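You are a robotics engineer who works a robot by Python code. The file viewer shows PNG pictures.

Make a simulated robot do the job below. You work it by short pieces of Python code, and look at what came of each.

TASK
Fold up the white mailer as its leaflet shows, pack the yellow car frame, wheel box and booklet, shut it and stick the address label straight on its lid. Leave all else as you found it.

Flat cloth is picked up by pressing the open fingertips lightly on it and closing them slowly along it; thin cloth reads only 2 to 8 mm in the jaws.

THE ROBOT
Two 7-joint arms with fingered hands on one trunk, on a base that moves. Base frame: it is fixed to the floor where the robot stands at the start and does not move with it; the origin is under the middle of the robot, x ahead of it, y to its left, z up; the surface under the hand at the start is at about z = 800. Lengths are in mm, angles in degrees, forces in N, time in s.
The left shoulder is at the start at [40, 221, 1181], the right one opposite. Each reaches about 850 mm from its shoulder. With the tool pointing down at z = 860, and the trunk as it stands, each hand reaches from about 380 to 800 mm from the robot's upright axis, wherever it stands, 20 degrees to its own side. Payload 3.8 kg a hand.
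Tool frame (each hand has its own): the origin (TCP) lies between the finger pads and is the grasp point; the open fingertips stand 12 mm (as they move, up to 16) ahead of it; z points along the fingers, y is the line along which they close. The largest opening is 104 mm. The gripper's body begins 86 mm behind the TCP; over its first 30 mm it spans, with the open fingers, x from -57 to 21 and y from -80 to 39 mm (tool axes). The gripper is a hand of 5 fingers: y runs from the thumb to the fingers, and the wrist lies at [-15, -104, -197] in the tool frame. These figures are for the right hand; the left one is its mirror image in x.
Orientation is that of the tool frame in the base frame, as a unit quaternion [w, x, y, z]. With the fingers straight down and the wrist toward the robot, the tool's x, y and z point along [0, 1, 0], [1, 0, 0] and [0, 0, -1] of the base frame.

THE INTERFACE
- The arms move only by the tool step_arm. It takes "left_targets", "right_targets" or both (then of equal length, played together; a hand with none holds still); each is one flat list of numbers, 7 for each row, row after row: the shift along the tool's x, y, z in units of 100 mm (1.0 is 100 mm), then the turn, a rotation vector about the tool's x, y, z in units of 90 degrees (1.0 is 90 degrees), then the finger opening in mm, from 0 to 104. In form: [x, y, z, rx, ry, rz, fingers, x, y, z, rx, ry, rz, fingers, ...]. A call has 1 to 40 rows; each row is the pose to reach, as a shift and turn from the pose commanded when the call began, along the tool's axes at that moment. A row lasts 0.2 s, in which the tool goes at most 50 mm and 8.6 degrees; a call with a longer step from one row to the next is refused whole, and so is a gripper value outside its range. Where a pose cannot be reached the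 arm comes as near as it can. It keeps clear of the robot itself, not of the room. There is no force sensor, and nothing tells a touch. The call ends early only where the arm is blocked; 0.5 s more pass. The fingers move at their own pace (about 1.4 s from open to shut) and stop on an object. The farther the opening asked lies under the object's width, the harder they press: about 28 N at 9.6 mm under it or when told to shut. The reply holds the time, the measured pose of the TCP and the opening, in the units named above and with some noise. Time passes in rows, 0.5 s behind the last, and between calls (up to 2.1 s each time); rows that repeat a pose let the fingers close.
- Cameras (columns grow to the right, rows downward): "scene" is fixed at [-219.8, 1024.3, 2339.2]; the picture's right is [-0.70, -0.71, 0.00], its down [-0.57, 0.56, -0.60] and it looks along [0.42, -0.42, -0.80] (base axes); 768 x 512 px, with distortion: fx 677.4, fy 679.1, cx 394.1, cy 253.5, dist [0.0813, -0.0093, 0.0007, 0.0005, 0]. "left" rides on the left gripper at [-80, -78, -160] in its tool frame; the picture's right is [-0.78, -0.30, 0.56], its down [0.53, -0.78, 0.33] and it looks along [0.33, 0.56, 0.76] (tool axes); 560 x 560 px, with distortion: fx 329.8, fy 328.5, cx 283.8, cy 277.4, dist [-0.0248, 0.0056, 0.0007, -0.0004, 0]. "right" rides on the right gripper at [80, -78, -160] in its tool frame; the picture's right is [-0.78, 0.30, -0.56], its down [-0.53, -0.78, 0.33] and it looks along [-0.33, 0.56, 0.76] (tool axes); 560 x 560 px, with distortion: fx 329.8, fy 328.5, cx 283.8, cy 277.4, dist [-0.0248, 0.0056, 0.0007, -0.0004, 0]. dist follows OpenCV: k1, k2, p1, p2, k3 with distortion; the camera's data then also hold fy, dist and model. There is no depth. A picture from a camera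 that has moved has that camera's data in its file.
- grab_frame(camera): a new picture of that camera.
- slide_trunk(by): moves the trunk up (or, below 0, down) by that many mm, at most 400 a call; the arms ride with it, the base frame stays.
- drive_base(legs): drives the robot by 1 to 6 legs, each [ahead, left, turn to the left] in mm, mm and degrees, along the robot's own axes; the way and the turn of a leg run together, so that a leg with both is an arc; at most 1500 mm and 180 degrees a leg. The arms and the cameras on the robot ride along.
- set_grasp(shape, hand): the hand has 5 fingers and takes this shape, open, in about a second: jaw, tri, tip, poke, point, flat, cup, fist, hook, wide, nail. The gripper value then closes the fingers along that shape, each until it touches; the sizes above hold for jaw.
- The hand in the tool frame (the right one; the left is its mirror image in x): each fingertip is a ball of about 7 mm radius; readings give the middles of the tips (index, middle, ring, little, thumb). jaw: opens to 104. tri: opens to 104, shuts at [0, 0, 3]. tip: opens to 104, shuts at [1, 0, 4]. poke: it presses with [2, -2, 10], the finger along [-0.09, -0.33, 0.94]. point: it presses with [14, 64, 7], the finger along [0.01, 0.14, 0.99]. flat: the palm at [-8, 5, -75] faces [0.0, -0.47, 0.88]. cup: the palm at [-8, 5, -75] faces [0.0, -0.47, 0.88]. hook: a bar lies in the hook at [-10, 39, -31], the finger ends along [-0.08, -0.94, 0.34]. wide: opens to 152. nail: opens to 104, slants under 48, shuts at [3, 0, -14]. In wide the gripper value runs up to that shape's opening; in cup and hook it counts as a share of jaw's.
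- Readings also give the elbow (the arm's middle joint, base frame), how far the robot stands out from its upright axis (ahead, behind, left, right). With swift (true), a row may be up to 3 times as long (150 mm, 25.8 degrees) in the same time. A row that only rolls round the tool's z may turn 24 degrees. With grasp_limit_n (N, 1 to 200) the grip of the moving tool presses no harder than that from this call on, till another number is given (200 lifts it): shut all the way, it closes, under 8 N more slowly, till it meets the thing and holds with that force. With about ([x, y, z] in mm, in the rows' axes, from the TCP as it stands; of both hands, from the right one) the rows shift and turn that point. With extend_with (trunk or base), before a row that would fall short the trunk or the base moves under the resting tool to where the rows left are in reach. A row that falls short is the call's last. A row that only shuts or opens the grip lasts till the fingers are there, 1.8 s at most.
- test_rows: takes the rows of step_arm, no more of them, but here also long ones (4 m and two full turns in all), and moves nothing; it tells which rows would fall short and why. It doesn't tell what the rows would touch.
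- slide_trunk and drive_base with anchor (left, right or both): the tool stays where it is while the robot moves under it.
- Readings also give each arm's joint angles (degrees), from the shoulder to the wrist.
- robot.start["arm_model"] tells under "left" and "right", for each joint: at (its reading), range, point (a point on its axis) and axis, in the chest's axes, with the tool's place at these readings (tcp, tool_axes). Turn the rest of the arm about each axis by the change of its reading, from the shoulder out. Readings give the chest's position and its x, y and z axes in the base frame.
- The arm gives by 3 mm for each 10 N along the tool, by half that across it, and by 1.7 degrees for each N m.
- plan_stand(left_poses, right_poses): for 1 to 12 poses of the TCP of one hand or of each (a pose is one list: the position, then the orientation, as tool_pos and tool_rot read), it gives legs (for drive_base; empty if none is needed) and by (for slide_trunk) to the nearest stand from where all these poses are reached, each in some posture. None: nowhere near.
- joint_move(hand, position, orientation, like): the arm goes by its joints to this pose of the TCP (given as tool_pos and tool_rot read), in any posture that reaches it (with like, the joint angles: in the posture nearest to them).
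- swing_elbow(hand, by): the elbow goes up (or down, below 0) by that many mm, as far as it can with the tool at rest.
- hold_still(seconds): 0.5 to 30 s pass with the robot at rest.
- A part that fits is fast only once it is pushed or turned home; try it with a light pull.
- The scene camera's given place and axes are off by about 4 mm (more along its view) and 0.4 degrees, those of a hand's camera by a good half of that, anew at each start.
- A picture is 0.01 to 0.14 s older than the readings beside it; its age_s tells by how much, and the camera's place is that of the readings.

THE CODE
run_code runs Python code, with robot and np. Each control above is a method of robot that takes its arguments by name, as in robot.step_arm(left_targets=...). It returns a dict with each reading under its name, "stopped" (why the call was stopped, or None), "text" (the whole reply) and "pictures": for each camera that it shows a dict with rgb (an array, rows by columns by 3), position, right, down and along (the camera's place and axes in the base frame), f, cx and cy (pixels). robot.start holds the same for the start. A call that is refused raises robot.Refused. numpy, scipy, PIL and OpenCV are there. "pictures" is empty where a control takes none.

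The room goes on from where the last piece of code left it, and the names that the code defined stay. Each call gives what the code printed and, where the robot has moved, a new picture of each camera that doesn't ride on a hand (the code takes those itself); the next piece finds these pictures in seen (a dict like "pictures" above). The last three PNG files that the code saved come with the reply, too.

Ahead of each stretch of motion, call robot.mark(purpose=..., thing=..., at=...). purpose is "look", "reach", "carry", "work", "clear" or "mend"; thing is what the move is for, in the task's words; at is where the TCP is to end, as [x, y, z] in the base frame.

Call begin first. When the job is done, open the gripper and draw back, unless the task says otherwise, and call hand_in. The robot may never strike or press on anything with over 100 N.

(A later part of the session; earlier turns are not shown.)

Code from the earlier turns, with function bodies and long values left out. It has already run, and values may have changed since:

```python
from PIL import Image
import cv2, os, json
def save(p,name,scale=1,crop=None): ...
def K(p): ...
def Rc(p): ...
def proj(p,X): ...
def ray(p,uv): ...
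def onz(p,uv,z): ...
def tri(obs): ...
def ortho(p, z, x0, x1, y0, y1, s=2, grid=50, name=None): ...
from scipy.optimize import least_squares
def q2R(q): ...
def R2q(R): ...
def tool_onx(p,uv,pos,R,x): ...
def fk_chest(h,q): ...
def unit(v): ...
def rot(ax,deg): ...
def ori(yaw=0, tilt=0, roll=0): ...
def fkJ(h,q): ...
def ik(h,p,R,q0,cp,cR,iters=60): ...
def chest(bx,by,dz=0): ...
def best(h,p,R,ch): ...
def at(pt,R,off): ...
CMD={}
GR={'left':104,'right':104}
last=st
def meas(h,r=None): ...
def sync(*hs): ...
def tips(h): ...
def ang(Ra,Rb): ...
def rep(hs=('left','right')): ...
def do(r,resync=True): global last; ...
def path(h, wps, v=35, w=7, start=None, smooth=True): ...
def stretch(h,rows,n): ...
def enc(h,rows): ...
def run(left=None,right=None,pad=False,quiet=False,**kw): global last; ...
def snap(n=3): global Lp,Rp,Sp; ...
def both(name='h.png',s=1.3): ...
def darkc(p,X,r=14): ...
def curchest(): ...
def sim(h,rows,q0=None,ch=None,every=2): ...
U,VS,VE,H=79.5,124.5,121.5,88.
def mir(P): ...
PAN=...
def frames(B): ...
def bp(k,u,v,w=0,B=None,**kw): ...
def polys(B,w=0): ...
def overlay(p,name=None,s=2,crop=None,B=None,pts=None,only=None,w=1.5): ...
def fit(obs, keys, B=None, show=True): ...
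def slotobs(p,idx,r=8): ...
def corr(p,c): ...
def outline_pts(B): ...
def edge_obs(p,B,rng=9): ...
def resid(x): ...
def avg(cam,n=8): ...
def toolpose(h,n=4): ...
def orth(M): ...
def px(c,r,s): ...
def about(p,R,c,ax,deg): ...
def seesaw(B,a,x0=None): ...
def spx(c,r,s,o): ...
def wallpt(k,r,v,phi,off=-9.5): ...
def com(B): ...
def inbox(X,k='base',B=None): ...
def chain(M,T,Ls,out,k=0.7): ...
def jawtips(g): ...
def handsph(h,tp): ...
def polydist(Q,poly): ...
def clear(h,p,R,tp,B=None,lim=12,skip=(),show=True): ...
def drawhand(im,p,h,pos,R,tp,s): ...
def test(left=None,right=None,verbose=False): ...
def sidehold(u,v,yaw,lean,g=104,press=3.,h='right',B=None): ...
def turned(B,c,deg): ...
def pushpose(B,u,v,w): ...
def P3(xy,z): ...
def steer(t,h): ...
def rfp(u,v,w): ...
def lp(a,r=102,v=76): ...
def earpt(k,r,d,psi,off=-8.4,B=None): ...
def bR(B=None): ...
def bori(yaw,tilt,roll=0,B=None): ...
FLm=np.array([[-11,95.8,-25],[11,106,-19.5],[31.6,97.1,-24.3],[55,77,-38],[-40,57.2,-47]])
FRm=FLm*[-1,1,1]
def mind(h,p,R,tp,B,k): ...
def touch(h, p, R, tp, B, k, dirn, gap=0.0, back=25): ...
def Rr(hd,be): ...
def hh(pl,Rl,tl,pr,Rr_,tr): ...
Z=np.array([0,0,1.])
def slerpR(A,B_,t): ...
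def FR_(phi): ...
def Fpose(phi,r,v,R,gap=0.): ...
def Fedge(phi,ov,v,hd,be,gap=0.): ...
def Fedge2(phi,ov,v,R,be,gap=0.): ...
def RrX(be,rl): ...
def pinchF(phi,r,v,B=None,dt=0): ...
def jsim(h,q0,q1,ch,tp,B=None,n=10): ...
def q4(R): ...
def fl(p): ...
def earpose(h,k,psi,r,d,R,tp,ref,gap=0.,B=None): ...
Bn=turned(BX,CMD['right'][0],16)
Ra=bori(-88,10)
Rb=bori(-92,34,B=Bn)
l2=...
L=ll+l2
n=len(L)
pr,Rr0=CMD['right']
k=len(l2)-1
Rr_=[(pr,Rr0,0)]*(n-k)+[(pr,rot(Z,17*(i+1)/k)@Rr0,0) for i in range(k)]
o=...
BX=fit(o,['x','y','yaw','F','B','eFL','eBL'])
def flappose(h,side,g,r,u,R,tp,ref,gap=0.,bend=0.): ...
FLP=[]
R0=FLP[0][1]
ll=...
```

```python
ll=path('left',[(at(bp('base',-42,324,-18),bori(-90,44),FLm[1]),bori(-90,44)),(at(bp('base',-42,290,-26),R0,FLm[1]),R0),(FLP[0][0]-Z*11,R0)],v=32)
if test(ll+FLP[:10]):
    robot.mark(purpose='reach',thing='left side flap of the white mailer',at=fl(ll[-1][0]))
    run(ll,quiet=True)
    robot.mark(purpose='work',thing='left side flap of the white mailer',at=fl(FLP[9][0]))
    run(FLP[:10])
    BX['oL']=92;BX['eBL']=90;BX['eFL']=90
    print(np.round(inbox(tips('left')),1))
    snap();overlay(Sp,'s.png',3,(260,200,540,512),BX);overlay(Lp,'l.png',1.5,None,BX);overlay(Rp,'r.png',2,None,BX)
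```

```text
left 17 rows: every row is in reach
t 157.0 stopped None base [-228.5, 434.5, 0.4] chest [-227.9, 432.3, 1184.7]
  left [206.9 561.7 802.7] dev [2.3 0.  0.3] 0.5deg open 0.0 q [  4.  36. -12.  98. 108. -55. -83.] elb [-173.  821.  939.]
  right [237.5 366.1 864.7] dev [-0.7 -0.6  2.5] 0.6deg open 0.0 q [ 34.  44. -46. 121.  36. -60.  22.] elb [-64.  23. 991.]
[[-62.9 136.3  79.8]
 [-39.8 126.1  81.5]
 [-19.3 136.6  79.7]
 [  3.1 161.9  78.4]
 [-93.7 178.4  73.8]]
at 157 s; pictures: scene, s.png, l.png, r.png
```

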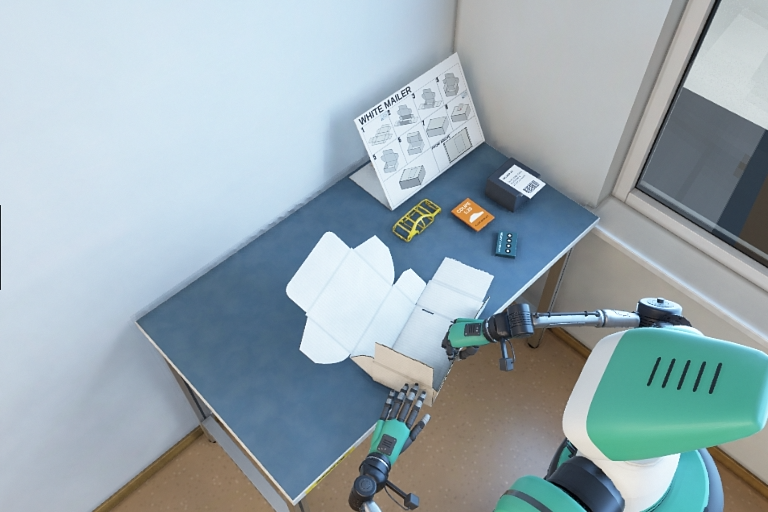

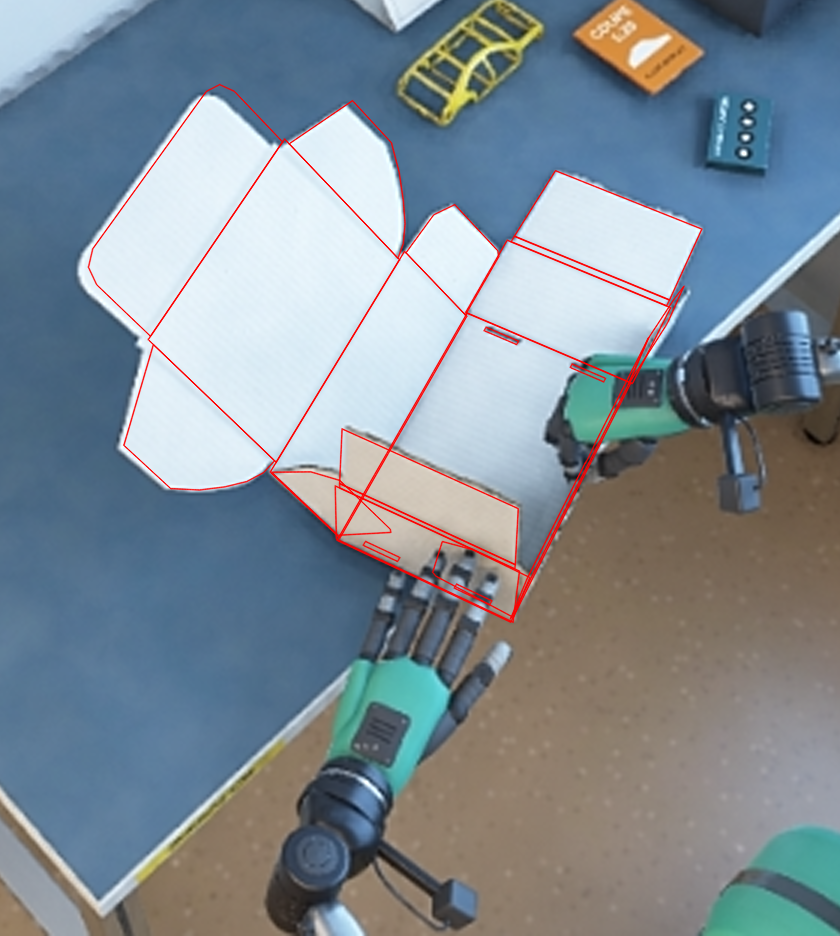

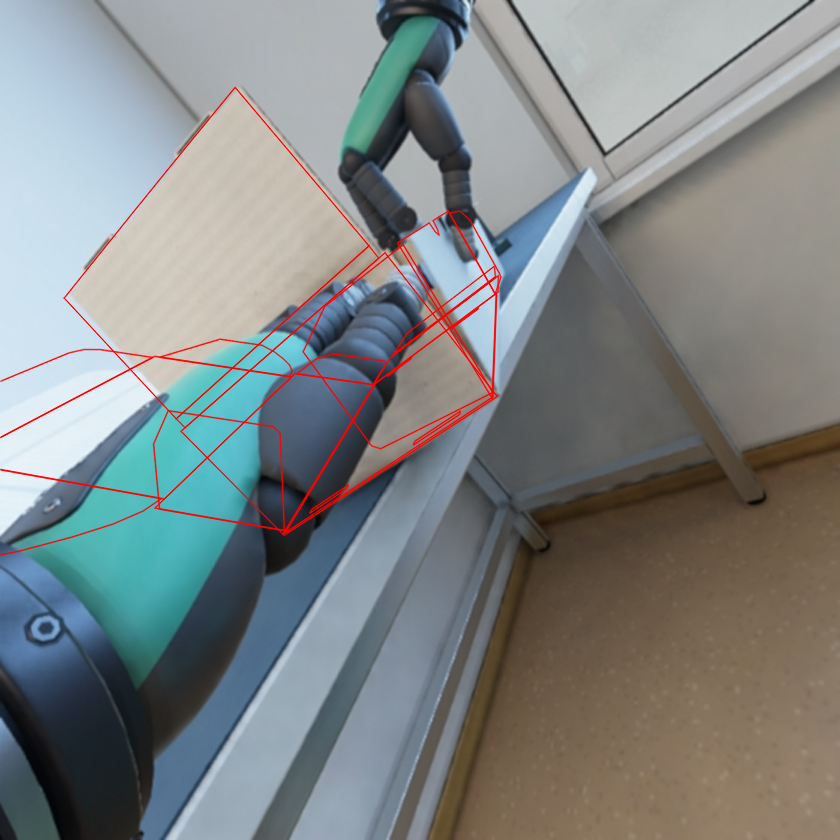

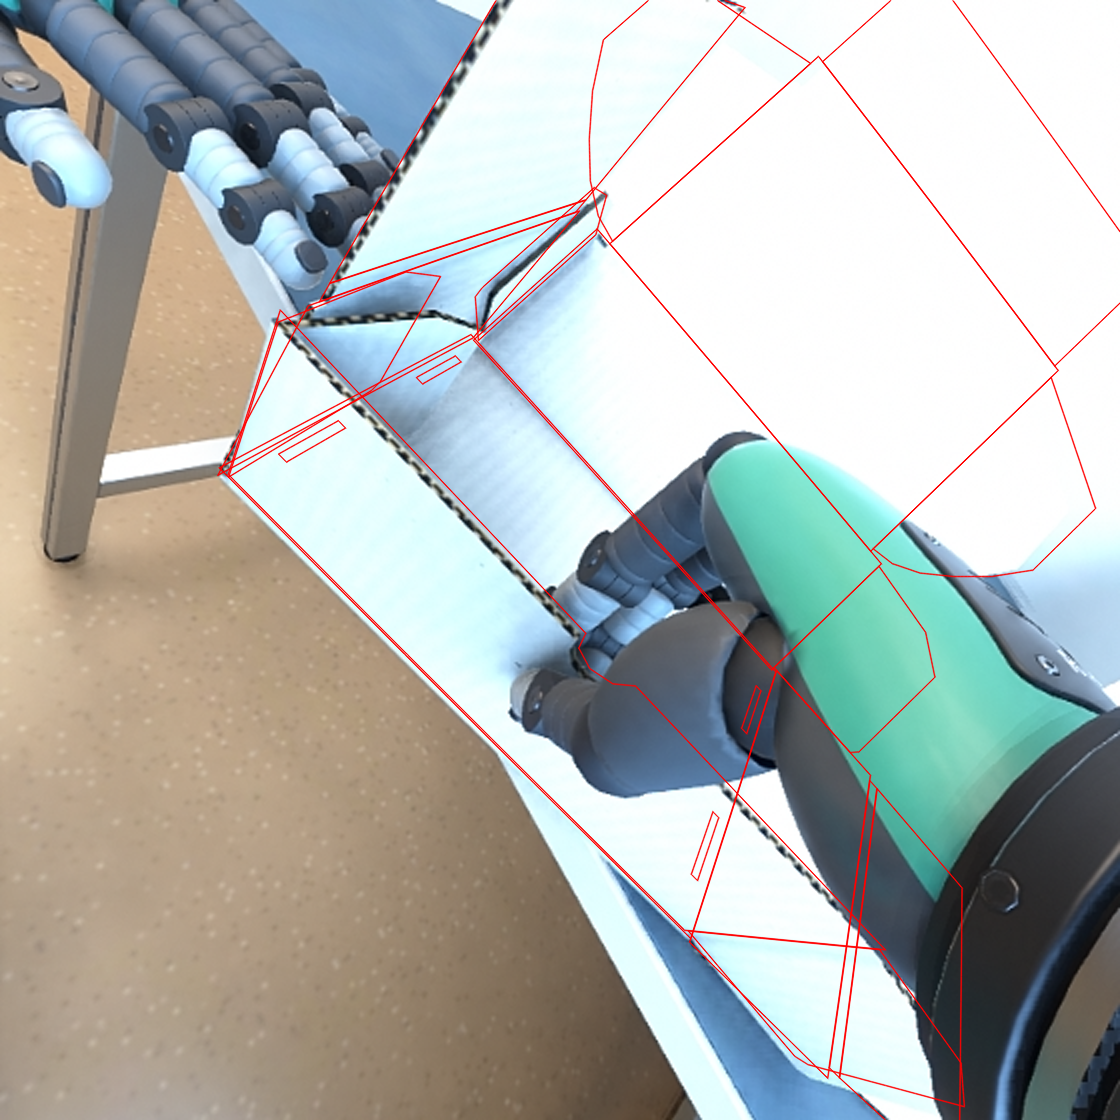

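```python
o=[(Rp,'F',(-167.5,121.5,0),px(274,321,2)),(Rp,'B',(167.5,121.5,1),px(597,238,2)),(Rp,'eFL',(-161.5,171,0),px(435,314,2)),(Rp,'eBL',(148.5,195.5,0),px(604,196,2)),
(Lp,'iL',(74,305,-1.4),px(65,298,1.5)),(Lp,'iL',(-74,305,-1.4),px(238,87,1.5)),(Lp,'oL',(-81,124.5,-1.4),px(496,396,1.5)),
(Sp,'base',(42,-116.7,1.4),spx(502,334,3,(260,200))),(Sp,'iR',(-74,-305,1.4),spx(702,229,3,(260,200))),(Sp,'iR',(74,-305,1.4),spx(556,171,3,(260,200))),
(Sp,'dL',(289.5,190.5,1.4),spx(118,447,3,(260,200))),(Sp,'dR',(289.5,-190.5,1.4),spx(348,105,3,(260,200))),(Sp,'lid',(322.5,111.5,1.4),spx(138,340,3,(260,200)))]
BX['eFL']=115;BX=fit(o,['x','y','yaw','F','B','eFL','eBL','oL','lid']);ud=bR()[:,0];vd=bR()[:,1]
s=5;im=cv2.resize(np.asarray(Lp['rgb']).astype(np.uint8),None,fx=s,fy=s,interpolation=cv2.INTER_CUBIC)
drawhand(im,Lp,'right',*meas('right'),last['right_fingertips'],s);Image.fromarray(im[0:950,950:1800]).save('a.png')
s=2;im=cv2.resize(np.asarray(Rp['rgb']).astype(np.uint8),None,fx=s,fy=s,interpolation=cv2.INTER_CUBIC)
drawhand(im,Rp,'right',*meas('right'),last['right_fingertips'],s);Image.fromarray(im).save('b.png')
```

```text
{'x': 320.8, 'y': 389.4, 'yaw': 18.6, 'F': 81.9, 'B': 41.8, 'eFL': 107.9, 'eBL': 93.2, 'oL': 92.7, 'lid': -0.5} res [ 0.2 -0.1  0.2 -1.3 -0.5  0.3  0.8 -0.6  0.6 -0.9 -1.  -0.2  0.8  0.1  0.1 -0.   0.2 -0.6  0.1 -0.7 -0.4 -0.9 -1.  -1.1  0.6 -0.1]
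at 157 s; pictures: a.png, b.png
```

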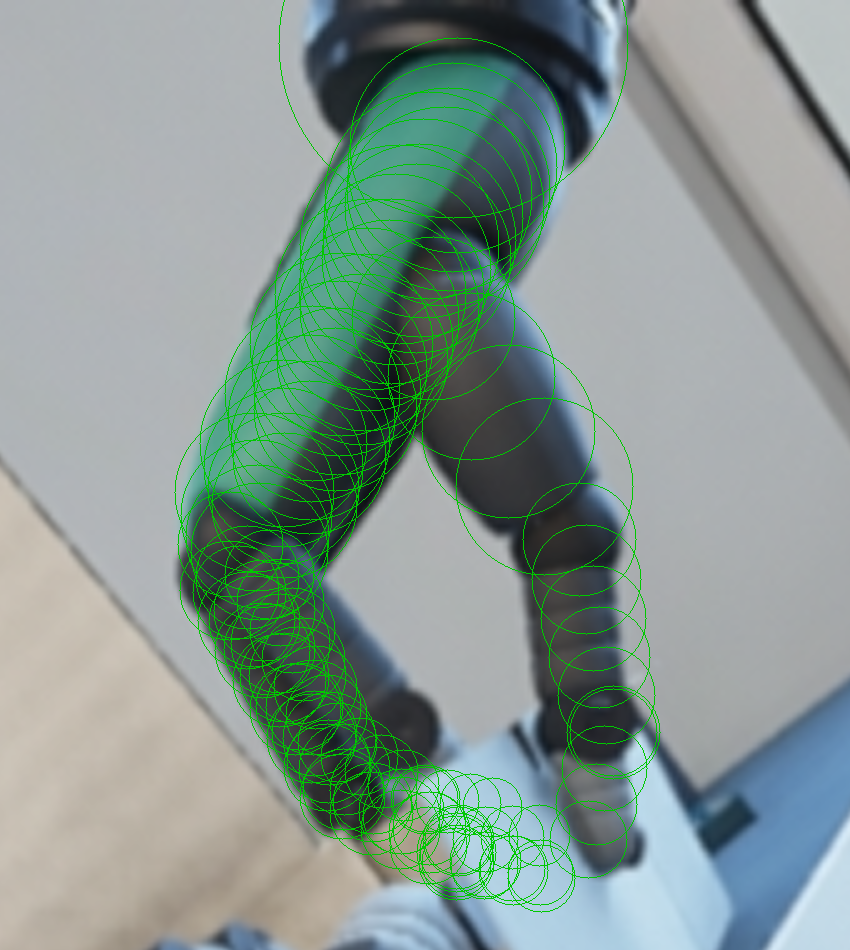

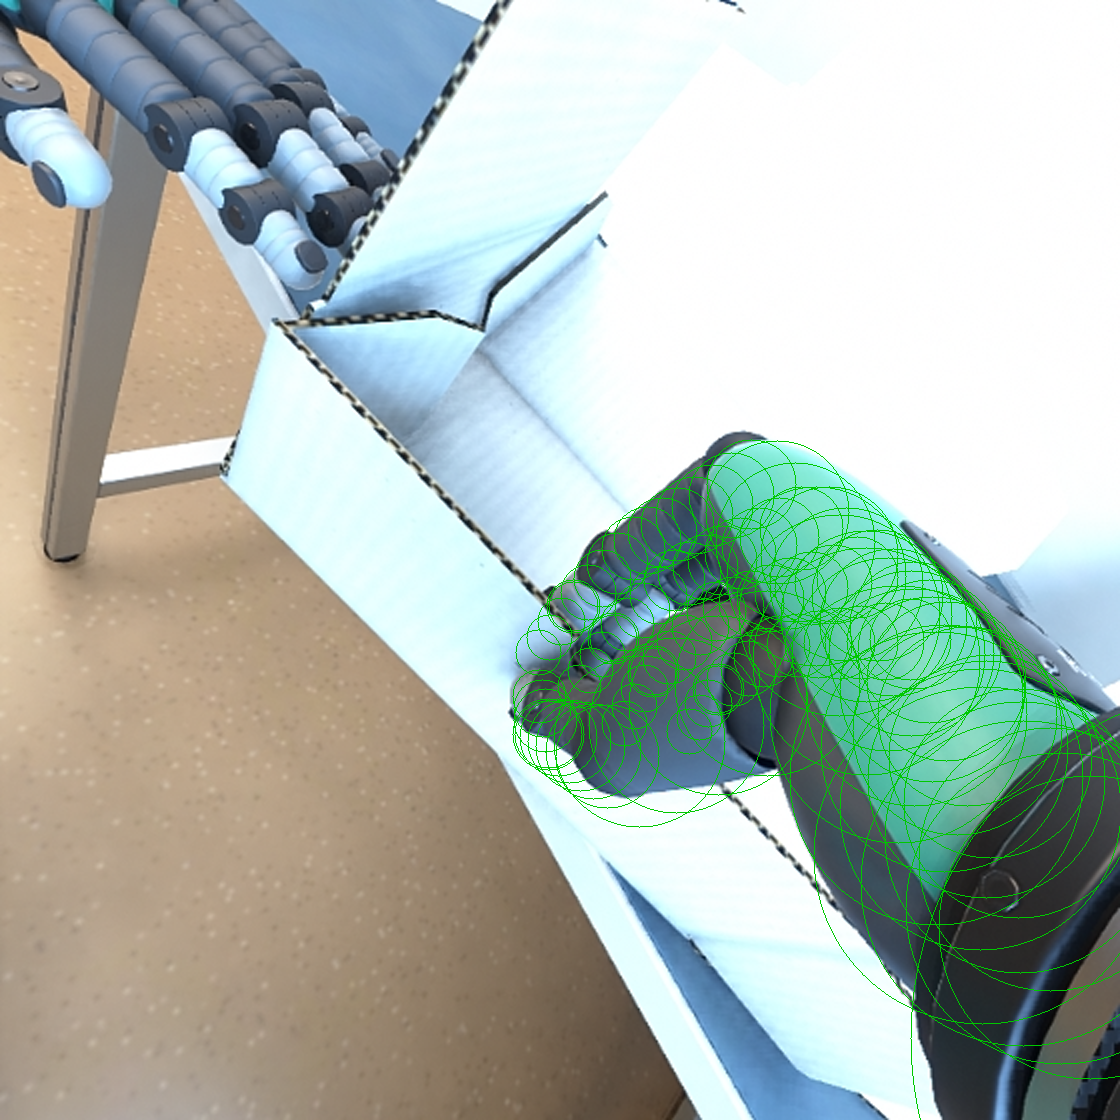

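```python
def dists(h,p,R,tp,B,keys=None):
    S,N=handsph(h,tp);X=S[:,:3]@R.T+p;T=frames(B);D={};Q={}
    for k in keys or PAN:
        Q[k]=(X-T[k][1])@T[k][0];D[k]=polydist(Q[k],PAN[k][3])-S[:,3]-1.4
    return X,S,N,D,Q
B0={**BX,'x':0,'y':0,'yaw':0,'F':88,'eFL':92,'lid':0,'eFR':0}
def cupR(rho,kap,th):
    # z=-v, y=+u ; rho: thumb up ; kap: fingers lead ; th: pitch down
    R=np.array([[0,0,-1],[1,0,0],[0,-1,0.]]).T
    return rot([0,0,1],-kap)@rot([1,0,0],th)@rot([0,1,0],rho)@R
KS=['base','B','lid','dL','eBL','oL','sL','iL','F','eFL']
def cupsolve(st,x0,fg=0.,s_t=30,u_t=25,v_t=92,wreg=1.,g=104,show=True):
    B={**B0,**st};tp=jawtips(g);tl=np.array(tp)*[-1,1,1]
    def res(x,out=False):
        p=x[:3];R=cupR(*x[3:6]);X,S,N,D,Q=dists('left',p,R,tp,B,KS)
        th=np.char.startswith(N,'thumb');fi=np.array([n[:-1] in('index','middle','ring','little') and n[-1] in '23' for n in N]);r=[]
        for k in KS:
            m=np.full(len(N),5.)
            if k=='B': m[fi]=fg
            if k in('iL','sL','oL'): m[th]=0
            if k=='eBL': m[fi]=0;m[th]=-3
            if k=='lid': m[fi]=3
            r.append(3*(m-D[k]).clip(0).max())
        r.append(3*(6-(X[:,2]-800-S[:,3])).clip(0).max())
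        i=np.where(fi)[0][D['B'][fi].argmin()];j=np.where(th)[0][D['iL'][th].argmin()]
        tt=(p+R@tl[4]-frames(B)['iL'][1])@frames(B)['iL'][0];ft=p+R@tl[1]
        r+=[2*(D['B'][i]-fg),2*D['iL'][j],.25*(tt[1]-219.5-s_t),.08*(tt[0]-u_t),.25*(ft[1]-v_t),.3*max(0,55-(Q['B'][i][0]-U)),3*max(0,tt[2]+6),3*max(0,Q['B'][i][2]+6)]
        r+=list(wreg*.12*(x[3:]-x0[3:]))
        if out: print(st,'\n  x',x.round(),'finger',N[i],'r%.0f v%.0f d%.1f'%(Q['B'][i][0]-U,Q['B'][i][1],D['B'][i]),'| thumb',N[j],'s%.0f u%.0f d%.1f'%(Q['iL'][j][1]-219.5,Q['iL'][j][0],D['iL'][j]),{k:(str(N[D[k].argmin()]),round(D[k].min())) for k in KS if D[k].min()<10 and k not in('B','iL')},'table %.0f'%(X[:,2]-800-S[:,3]).min())
        return np.array(r)
    r=least_squares(res,x0,diff_step=None,x_scale=[5,5,5,3,3,3],max_nfev=60);res(r.x,show);return r.x
print(cupR(0,0,0),cupR(30,0,0)[:,1],cupR(0,20,0)[:,1],cupR(0,0,20)[:,2])
x=np.array([90,115,885,35,20,0.]);XS=[]
for st,kw in (({'B':42,'oL':88,'sL':10,'iL':10,'eBL':90},dict(fg=4,u_t=45,s_t=25,v_t=98)),({'B':56,'oL':88,'sL':10,'iL':10,'eBL':90},dict(u_t=40,s_t=25,v_t=95)),({'B':72,'oL':88,'sL':10,'iL':10,'eBL':90},dict(u_t=25)),({'B':88,'oL':89,'sL':12,'iL':12,'eBL':90},dict(u_t=10)),
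  ({'B':89,'oL':90,'sL':25,'iL':25},dict(u_t=0)),({'B':89,'oL':90,'sL':38,'iL':38},dict(u_t=0,v_t=85)),({'B':89,'oL':90,'sL':47,'iL':47},dict(u_t=0,v_t=85)),({'B':89,'oL':90,'sL':57,'iL':57},dict(u_t=0,v_t=85))):
    x=cupsolve({'eBL':90,**st},x,**kw);XS.append(x)
```

```text
[[ 0.  1.  0.]
 [ 0.  0. -1.]
 [-1.  0.  0.]] [ 0.9  0.  -0.5] [ 0.9 -0.3  0. ] [ 0.  -0.9 -0.3]
{'eBL': 90, 'B': 42, 'oL': 88, 'sL': 10, 'iL': 10} 
  x [106. 117. 885.  46.  16.  -1.] finger index3 r82 v100 d4.2 | thumb thumb3 s30 u66 d0.0 {'lid': ('index3', 5), 'dL': ('index2', 5), 'eBL': ('index2', 5)} table 6
{'eBL': 90, 'B': 56, 'oL': 88, 'sL': 10, 'iL': 10} 
  x [ 81. 114. 887.  39.  18.  -3.] finger middle3 r54 v95 d0.0 | thumb thumb3 s26 u37 d0.0 {'lid': ('index2', 9), 'eBL': ('little3', 3)} table 8
{'eBL': 90, 'B': 72, 'oL': 88, 'sL': 10, 'iL': 10} 
  x [ 68. 112. 909.  25.  10. -13.] finger little3 r47 v110 d0.2 | thumb thumb3 s36 u16 d0.1 {'lid': ('middle3', 3), 'dL': ('index1', 5), 'eBL': ('little3', 2)} table 28
{'eBL': 90, 'B': 88, 'oL': 89, 'sL': 12, 'iL': 12} 
  x [ 45. 110. 913.  14.  13.  -5.] finger little3 r55 v113 d2.3 | thumb thumb3 s31 u-11 d0.2 {'lid': ('middle3', 6), 'dL': ('index1', 5), 'eBL': ('little3', 3), 'oL': ('little2', 4)} table 45
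{'eBL': 90, 'B': 89, 'oL': 90, 'sL': 25, 'iL': 25} 
  x [ 42. 103. 900.  14.  16.   2.] finger little3 r44 v111 d2.8 | thumb thumb3 s16 u-15 d0.4 {'lid': ('index3', 8), 'dL': ('index1', 5), 'eBL': ('little3', 4), 'oL': ('little2', 4), 'sL': ('thumb3', 9)} table 37
{'eBL': 90, 'B': 89, 'oL': 90, 'sL': 38, 'iL': 38} 
  x [ 41. 100. 894.  13.  16.   4.] finger little3 r39 v109 d2.8 | thumb thumb3 s10 u-16 d0.3 {'lid': ('index3', 7), 'dL': ('index1', 5), 'eBL': ('little3', 5), 'oL': ('little2', 4), 'sL': ('thumb3', 3)} table 33
{'eBL': 90, 'B': 89, 'oL': 90, 'sL': 47, 'iL': 47} 
  x [ 39.  95. 891.  12.  22.   2.] finger ring3 r51 v76 d0.8 | thumb thumb3 s5 u-16 d-0.0 {'lid': ('index3', 4), 'dL': ('palm', 5), 'eBL': ('little2', 5), 'oL': ('little2', 5), 'sL': ('thumb3', 0)} table 31
{'eBL': 90, 'B': 89, 'oL': 90, 'sL': 57, 'iL': 57} 
  x [ 39.  94. 890.  11.  22.   3.] finger ring3 r50 v76 d0.7 | thumb thumb3 s-5 u-13 d-0.0 {'lid': ('index3', 4), 'dL': ('palm', 5), 'eBL': ('little2', 6), 'oL': ('thumb3', 5), 'sL': ('thumb3', 0)} table 30
at 157 s; pictures: none, as the robot has not moved
```

```python
rng=np.random.default_rng(0)
for g in (104,80):
  for st in ({'B':89,'oL':90,'sL':47,'iL':45,'eBL':90},):
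    for k in range(5):
        x0=np.array([40,75,885,10,0,5.])+rng.normal(size=6)*[3,8,4,5,12,5]
        cupsolve(st,x0,s_t=32,u_t=-15 if g>90 else 5,v_t=72,wreg=.2,g=g)
```

```text
{'B': 89, 'oL': 90, 'sL': 47, 'iL': 45, 'eBL': 90} 
  x [ 42.  89. 892.  10.  16.  -3.] finger little2 r36 v124 d4.1 | thumb thumb3 s3 u-10 d-0.0 {'lid': ('index3', 9), 'dL': ('index1', 6), 'eBL': ('little2', 4), 'oL': ('little1', 3), 'sL': ('thumb2', 0)} table 28
{'B': 89, 'oL': 90, 'sL': 47, 'iL': 45, 'eBL': 90} 
  x [ 43. 101. 894.   9.   1.  -1.] finger little3 r40 v123 d4.1 | thumb thumb2 s-2 u-15 d0.1 {'dL': ('index1', 5), 'eBL': ('little3', 4), 'oL': ('little3', 3), 'sL': ('thumb2', 0)} table 31
{'B': 89, 'oL': 90, 'sL': 47, 'iL': 45, 'eBL': 90} 
  x [ 37.  86. 885.  15.  -7.   1.] finger ring2 r41 v123 d-6.5 | thumb thumb2 s1 u-19 d-2.0 {'lid': ('index2', 5), 'dL': ('index2', 5), 'eBL': ('little3', -8), 'oL': ('little2', -8), 'sL': ('thumb2', -2)} table 21
{'B': 89, 'oL': 90, 'sL': 47, 'iL': 45, 'eBL': 90} 
  x [ 40. 106. 886.  18.   6.  15.] finger ring3 r42 v112 d1.4 | thumb thumb3 s14 u-17 d-0.2 {'dL': ('index1', 5), 'eBL': ('ring3', 3), 'oL': ('little3', 3), 'sL': ('thumb3', 4)} table 28
{'B': 89, 'oL': 90, 'sL': 47, 'iL': 45, 'eBL': 90} 
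  x [ 44.  86. 884.   4.   3.  -5.] finger little2 r30 v128 d3.9 | thumb thumb2 s12 u-14 d-5.7 {'lid': ('index2', 9), 'dL': ('index1', 6), 'eBL': ('little2', 4), 'oL': ('thumb2', -8), 'sL': ('thumb2', -9), 'eFL': ('thumb2', 2)} table 15
{'B': 89, 'oL': 90, 'sL': 47, 'iL': 45, 'eBL': 90} 
  x [ 43.  91. 887.  19.   9.  -4.] finger ring3 r43 v87 d-6.9 | thumb thumb3 s23 u-2 d0.0 {'lid': ('index3', 5), 'eBL': ('little2', -9), 'oL': ('little2', -8), 'sL': ('thumb2', 1)} table 19
{'B': 89, 'oL': 90, 'sL': 47, 'iL': 45, 'eBL': 90} 
  x [ 28. 102. 885.  22.  -4.  10.] finger index2 r72 v121 d-6.3 | thumb thumb3 s27 u-15 d-0.1 {'lid': ('index3', 8), 'dL': ('index2', 10), 'eBL': ('middle2', -9), 'oL': ('middle2', -7), 'sL': ('index2', 5)} table 23
{'B': 89, 'oL': 90, 'sL': 47, 'iL': 45, 'eBL': 90} 
  x [ 51.  87. 891.  15.  21.   3.] finger ring3 r50 v75 d0.2 | thumb thumb3 s19 u8 d0.0 {'lid': ('index3', 6), 'dL': ('palm', 5), 'eBL': ('little2', 6), 'oL': ('little1', 5), 'sL': ('thumb2', 3)} table 30
{'B': 89, 'oL': 90, 'sL': 47, 'iL': 45, 'eBL': 90} 
  x [ 49.  89. 894.  11.  19.   1.] finger ring3 r57 v76 d0.3 | thumb thumb3 s17 u4 d-0.0 {'lid': ('index3', 3), 'dL': ('palm', 5), 'eBL': ('little2', 6), 'oL': ('little1', 5), 'sL': ('thumb3', 2)} table 34
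{'B': 89, 'oL': 90, 'sL': 47, 'iL': 45, 'eBL': 90} 
  x [ 40. 101. 884.  27.  -4.  26.] finger middle3 r55 v124 d-6.1 | thumb thumb3 s33 u-2 d-0.0 {'dL': ('index1', 5), 'eBL': ('ring3', -7), 'oL': ('middle3', -8), 'sL': ('index2', 8)} table 28
at 157 s; pictures: none, as the robot has not moved
```

```python
ll=[]
for g,tl in ((86,38),(72,40),(57,42),(42,44)):
    p,R,nm,x,B=flappose('left','L',g,80,-42,bori(-88,tl),FRm,1,gap=1);ll.append((p,R,104))
p,R=ll[-1][:2]
ll+=[(p+vd*24-Z*16-ud*8,R,104),(p+vd*58-Z*22-ud*20,bori(-88,50),104),(p+vd*84-Z*18-ud*26,bori(-88,55),104)]
for g in (35,45,55): print(clear('left',*ll[-1][:2],FRm,{**BX,'oL':g},show=False,lim=30),clear('left',*ll[-1][:2],jawtips(104),{**BX,'oL':g},show=False,lim=30))
pr,Rr0=CMD['right']
rr=[(pr,Rr0,0)]*3+[(pr+Z*2,Rr0,0)]+[(pr+Z*2.5+ud*d,bR()@rot([0,1,0],t)@bR().T@Rr0,0) for d,t in ((6,2),(20,5),(40,7),(58,7),(68,7))]+[(pr+ud*71-Z*1,bR()@rot([0,1,0],7)@bR().T@Rr0,0)]
print(rr[-1][1][:,2])
if test(ll,rr):
    robot.mark(purpose='carry',thing='white mailer',at=fl(rr[-1][0]))
    run(ll,rr,pad=True)
    robot.mark(purpose='reach',thing='back wall and left side flap of the white mailer',at=fl(bp('base',170,215,85)))
    do(robot.set_grasp(shape='jaw',hand='left'),False);sync('left');GR['left']=104
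    BX['x']+=62*ud[0];BX['y']+=62*ud[1];BX.update(F=89,oL=46,eFL=88,eBL=56)
    snap();overlay(Sp,'s.png',3,(240,170,540,490),BX);overlay(Lp,'l.png',1.5,None,BX);overlay(Rp,'r.png',2,None,BX)
```

```text
{} {}
{} {}
{} {}
[-0.  0. -1.]
left 7 rows: every row is in reach
right 10 rows: every row is in reach
t 159.4 stopped None base [-228.5, 434.5, 0.4] chest [-228.3, 432.5, 1185.1]
  left [136.6 681.9 740.6] dev [ 0.1 -0.5 -1.6] 0.2deg open 0.0 q [  -3.   31.    2.   69.  130.  -85. -116.] elb [-199.  804.  934.]
  right [303.4 390.  863.1] dev [-2.   0.6  1.9] 0.2deg open 0.0 q [ 46.  32. -48. 100.  44. -66.  13.] elb [ -2.  78. 993.]
at 161 s; pictures: scene, s.png, l.png, r.png
```

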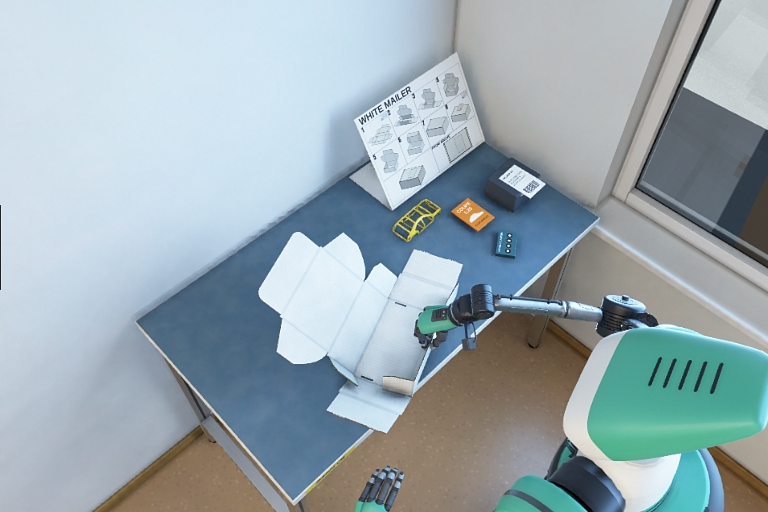

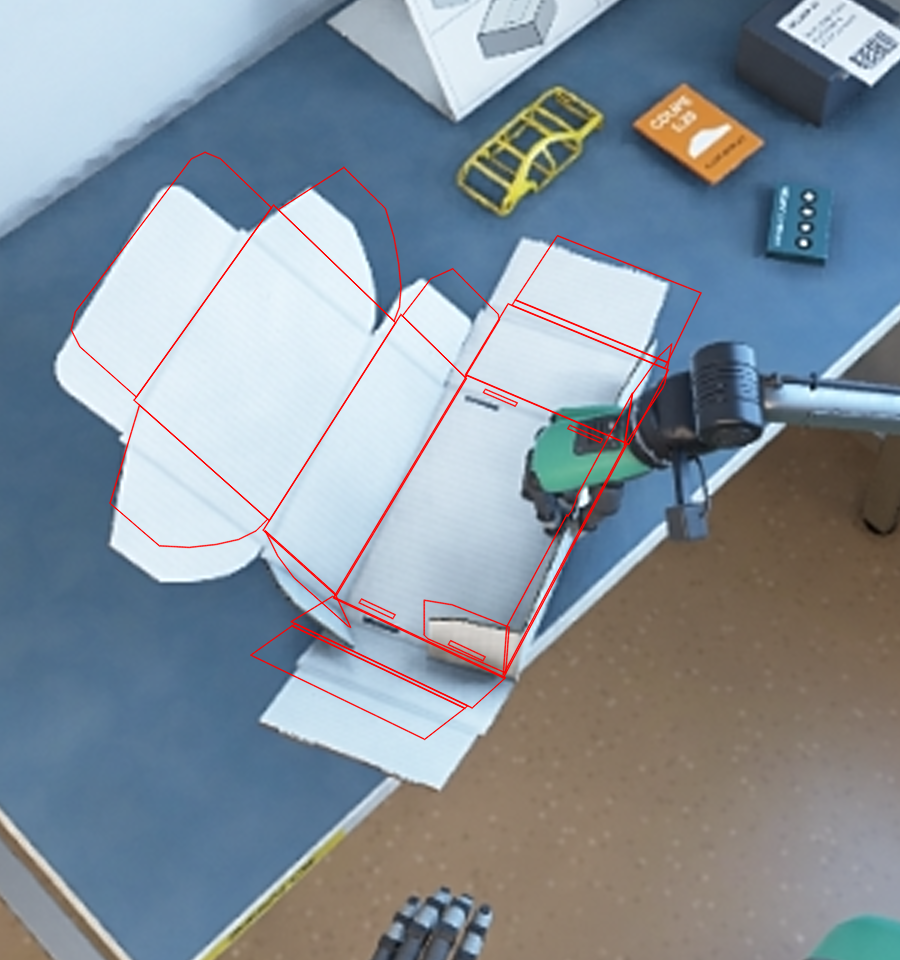

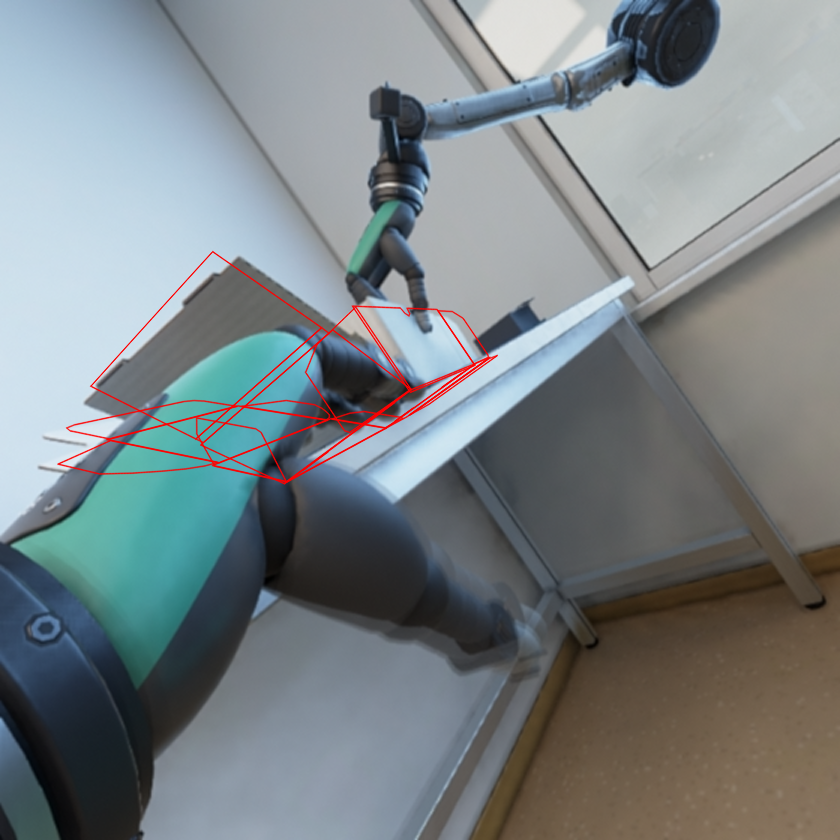

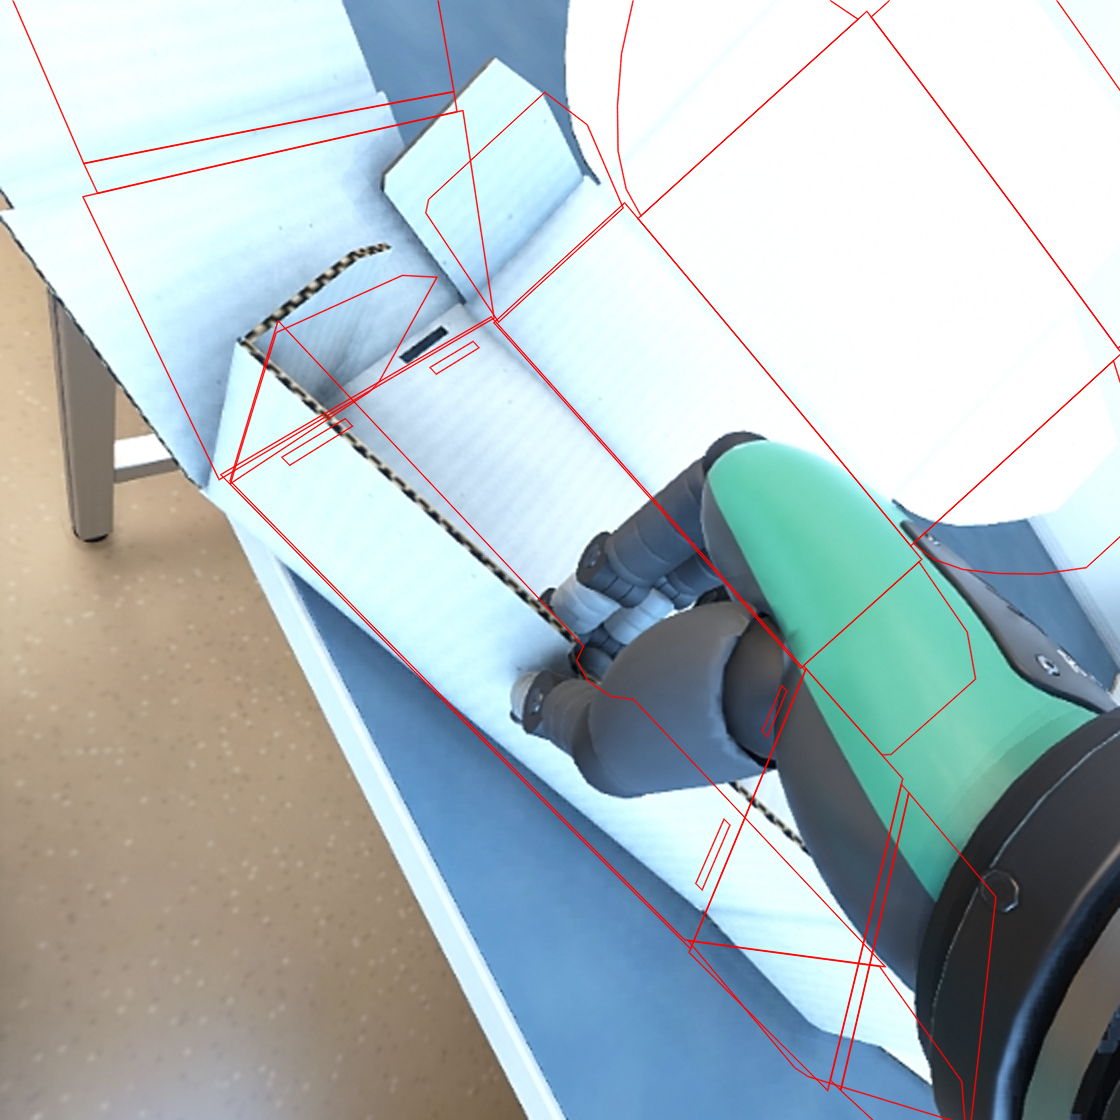

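```python
o=[(Rp,'F',(-167.5,121.5,0),px(240,341,2)),(Rp,'F',(-80.5,121.5,-1),px(203,488,2)),(Rp,'B',(167.5,121.5,1),px(585,177,2)),(Rp,'eFL',(-161.5,171,0),px(355,253,2)),(Rp,'eBL',(148.5,195.5,0),px(494,59,2)),(Rp,'base',(42,116.7,1.4),px(424,344,2)),(Rp,'oL',(81,212.5,1),px(384,92,2)),(Rp,'oL',(-81,212.5,1),px(2,211,2)),
(Lp,'iL',(74,305,-1.4),px(85,403,1.5)),(Lp,'iL',(-74,305,-1.4),px(238,257,1.5)),
(Sp,'base',(42,-116.7,1.4),spx(482,403,3,(240,170))),(Sp,'iR',(-74,-305,1.4),spx(669,281,3,(240,170))),(Sp,'iR',(74,-305,1.4),spx(522,237,3,(240,170))),(Sp,'iL',(74,305,1.4),spx(259,720,3,(240,170))),(Sp,'iL',(-74,305,1.4),spx(441,790,3,(240,170))),
(Sp,'dL',(289.5,190.5,1.4),spx(109,545,3,(240,170))),(Sp,'dR',(289.5,-190.5,1.4),spx(309,187,3,(240,170))),(Sp,'lid',(322.5,111.5,1.4),spx(120,438,3,(240,170)))]
BX.update(oL=30,yaw=24);BX=fit(o,['x','y','yaw','F','B','eFL','eBL','oL','lid','iL']);ud=bR()[:,0];vd=bR()[:,1]
print(np.round(inbox(tips('right')),1));print(bp('base',-79.5,124.5))
overlay(Sp,'s.png',3,(240,170,540,490),BX);overlay(Rp,'r.png',2,None,BX)
```

```text
{'x': 379.6, 'y': 417.6, 'yaw': 24.1, 'F': 88.1, 'B': 38.9, 'eFL': 82.8, 'eBL': 52.7, 'oL': 37.5, 'lid': 4.3, 'iL': -2.5} res [ 0.2 -1.   0.   4.2 -0.3 -0.2 -1.8  2.2  0.2 -0.4  0.6  0.5  1.9 -0.9 -1.1  1.9 -4.7  1.1 -2.4 -0.8 -0.7 -0.3 -0.5  0.2 -0.9 -0.5 -0.8 -0.4 -0.4 -0.6 -0.8
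 -1.1 -0.9 -0.9  0.6 -0.9]
[[-76.1  13.2  57.5]
 [-74.9  -3.7  55.8]
 [-76.8 -20.7  62. ]
 [-71.2 -35.7  72.9]
 [-87.1   5.4  58.5]]
[256.2 498.7 801.3]
at 161 s; pictures: s.png, r.png
```

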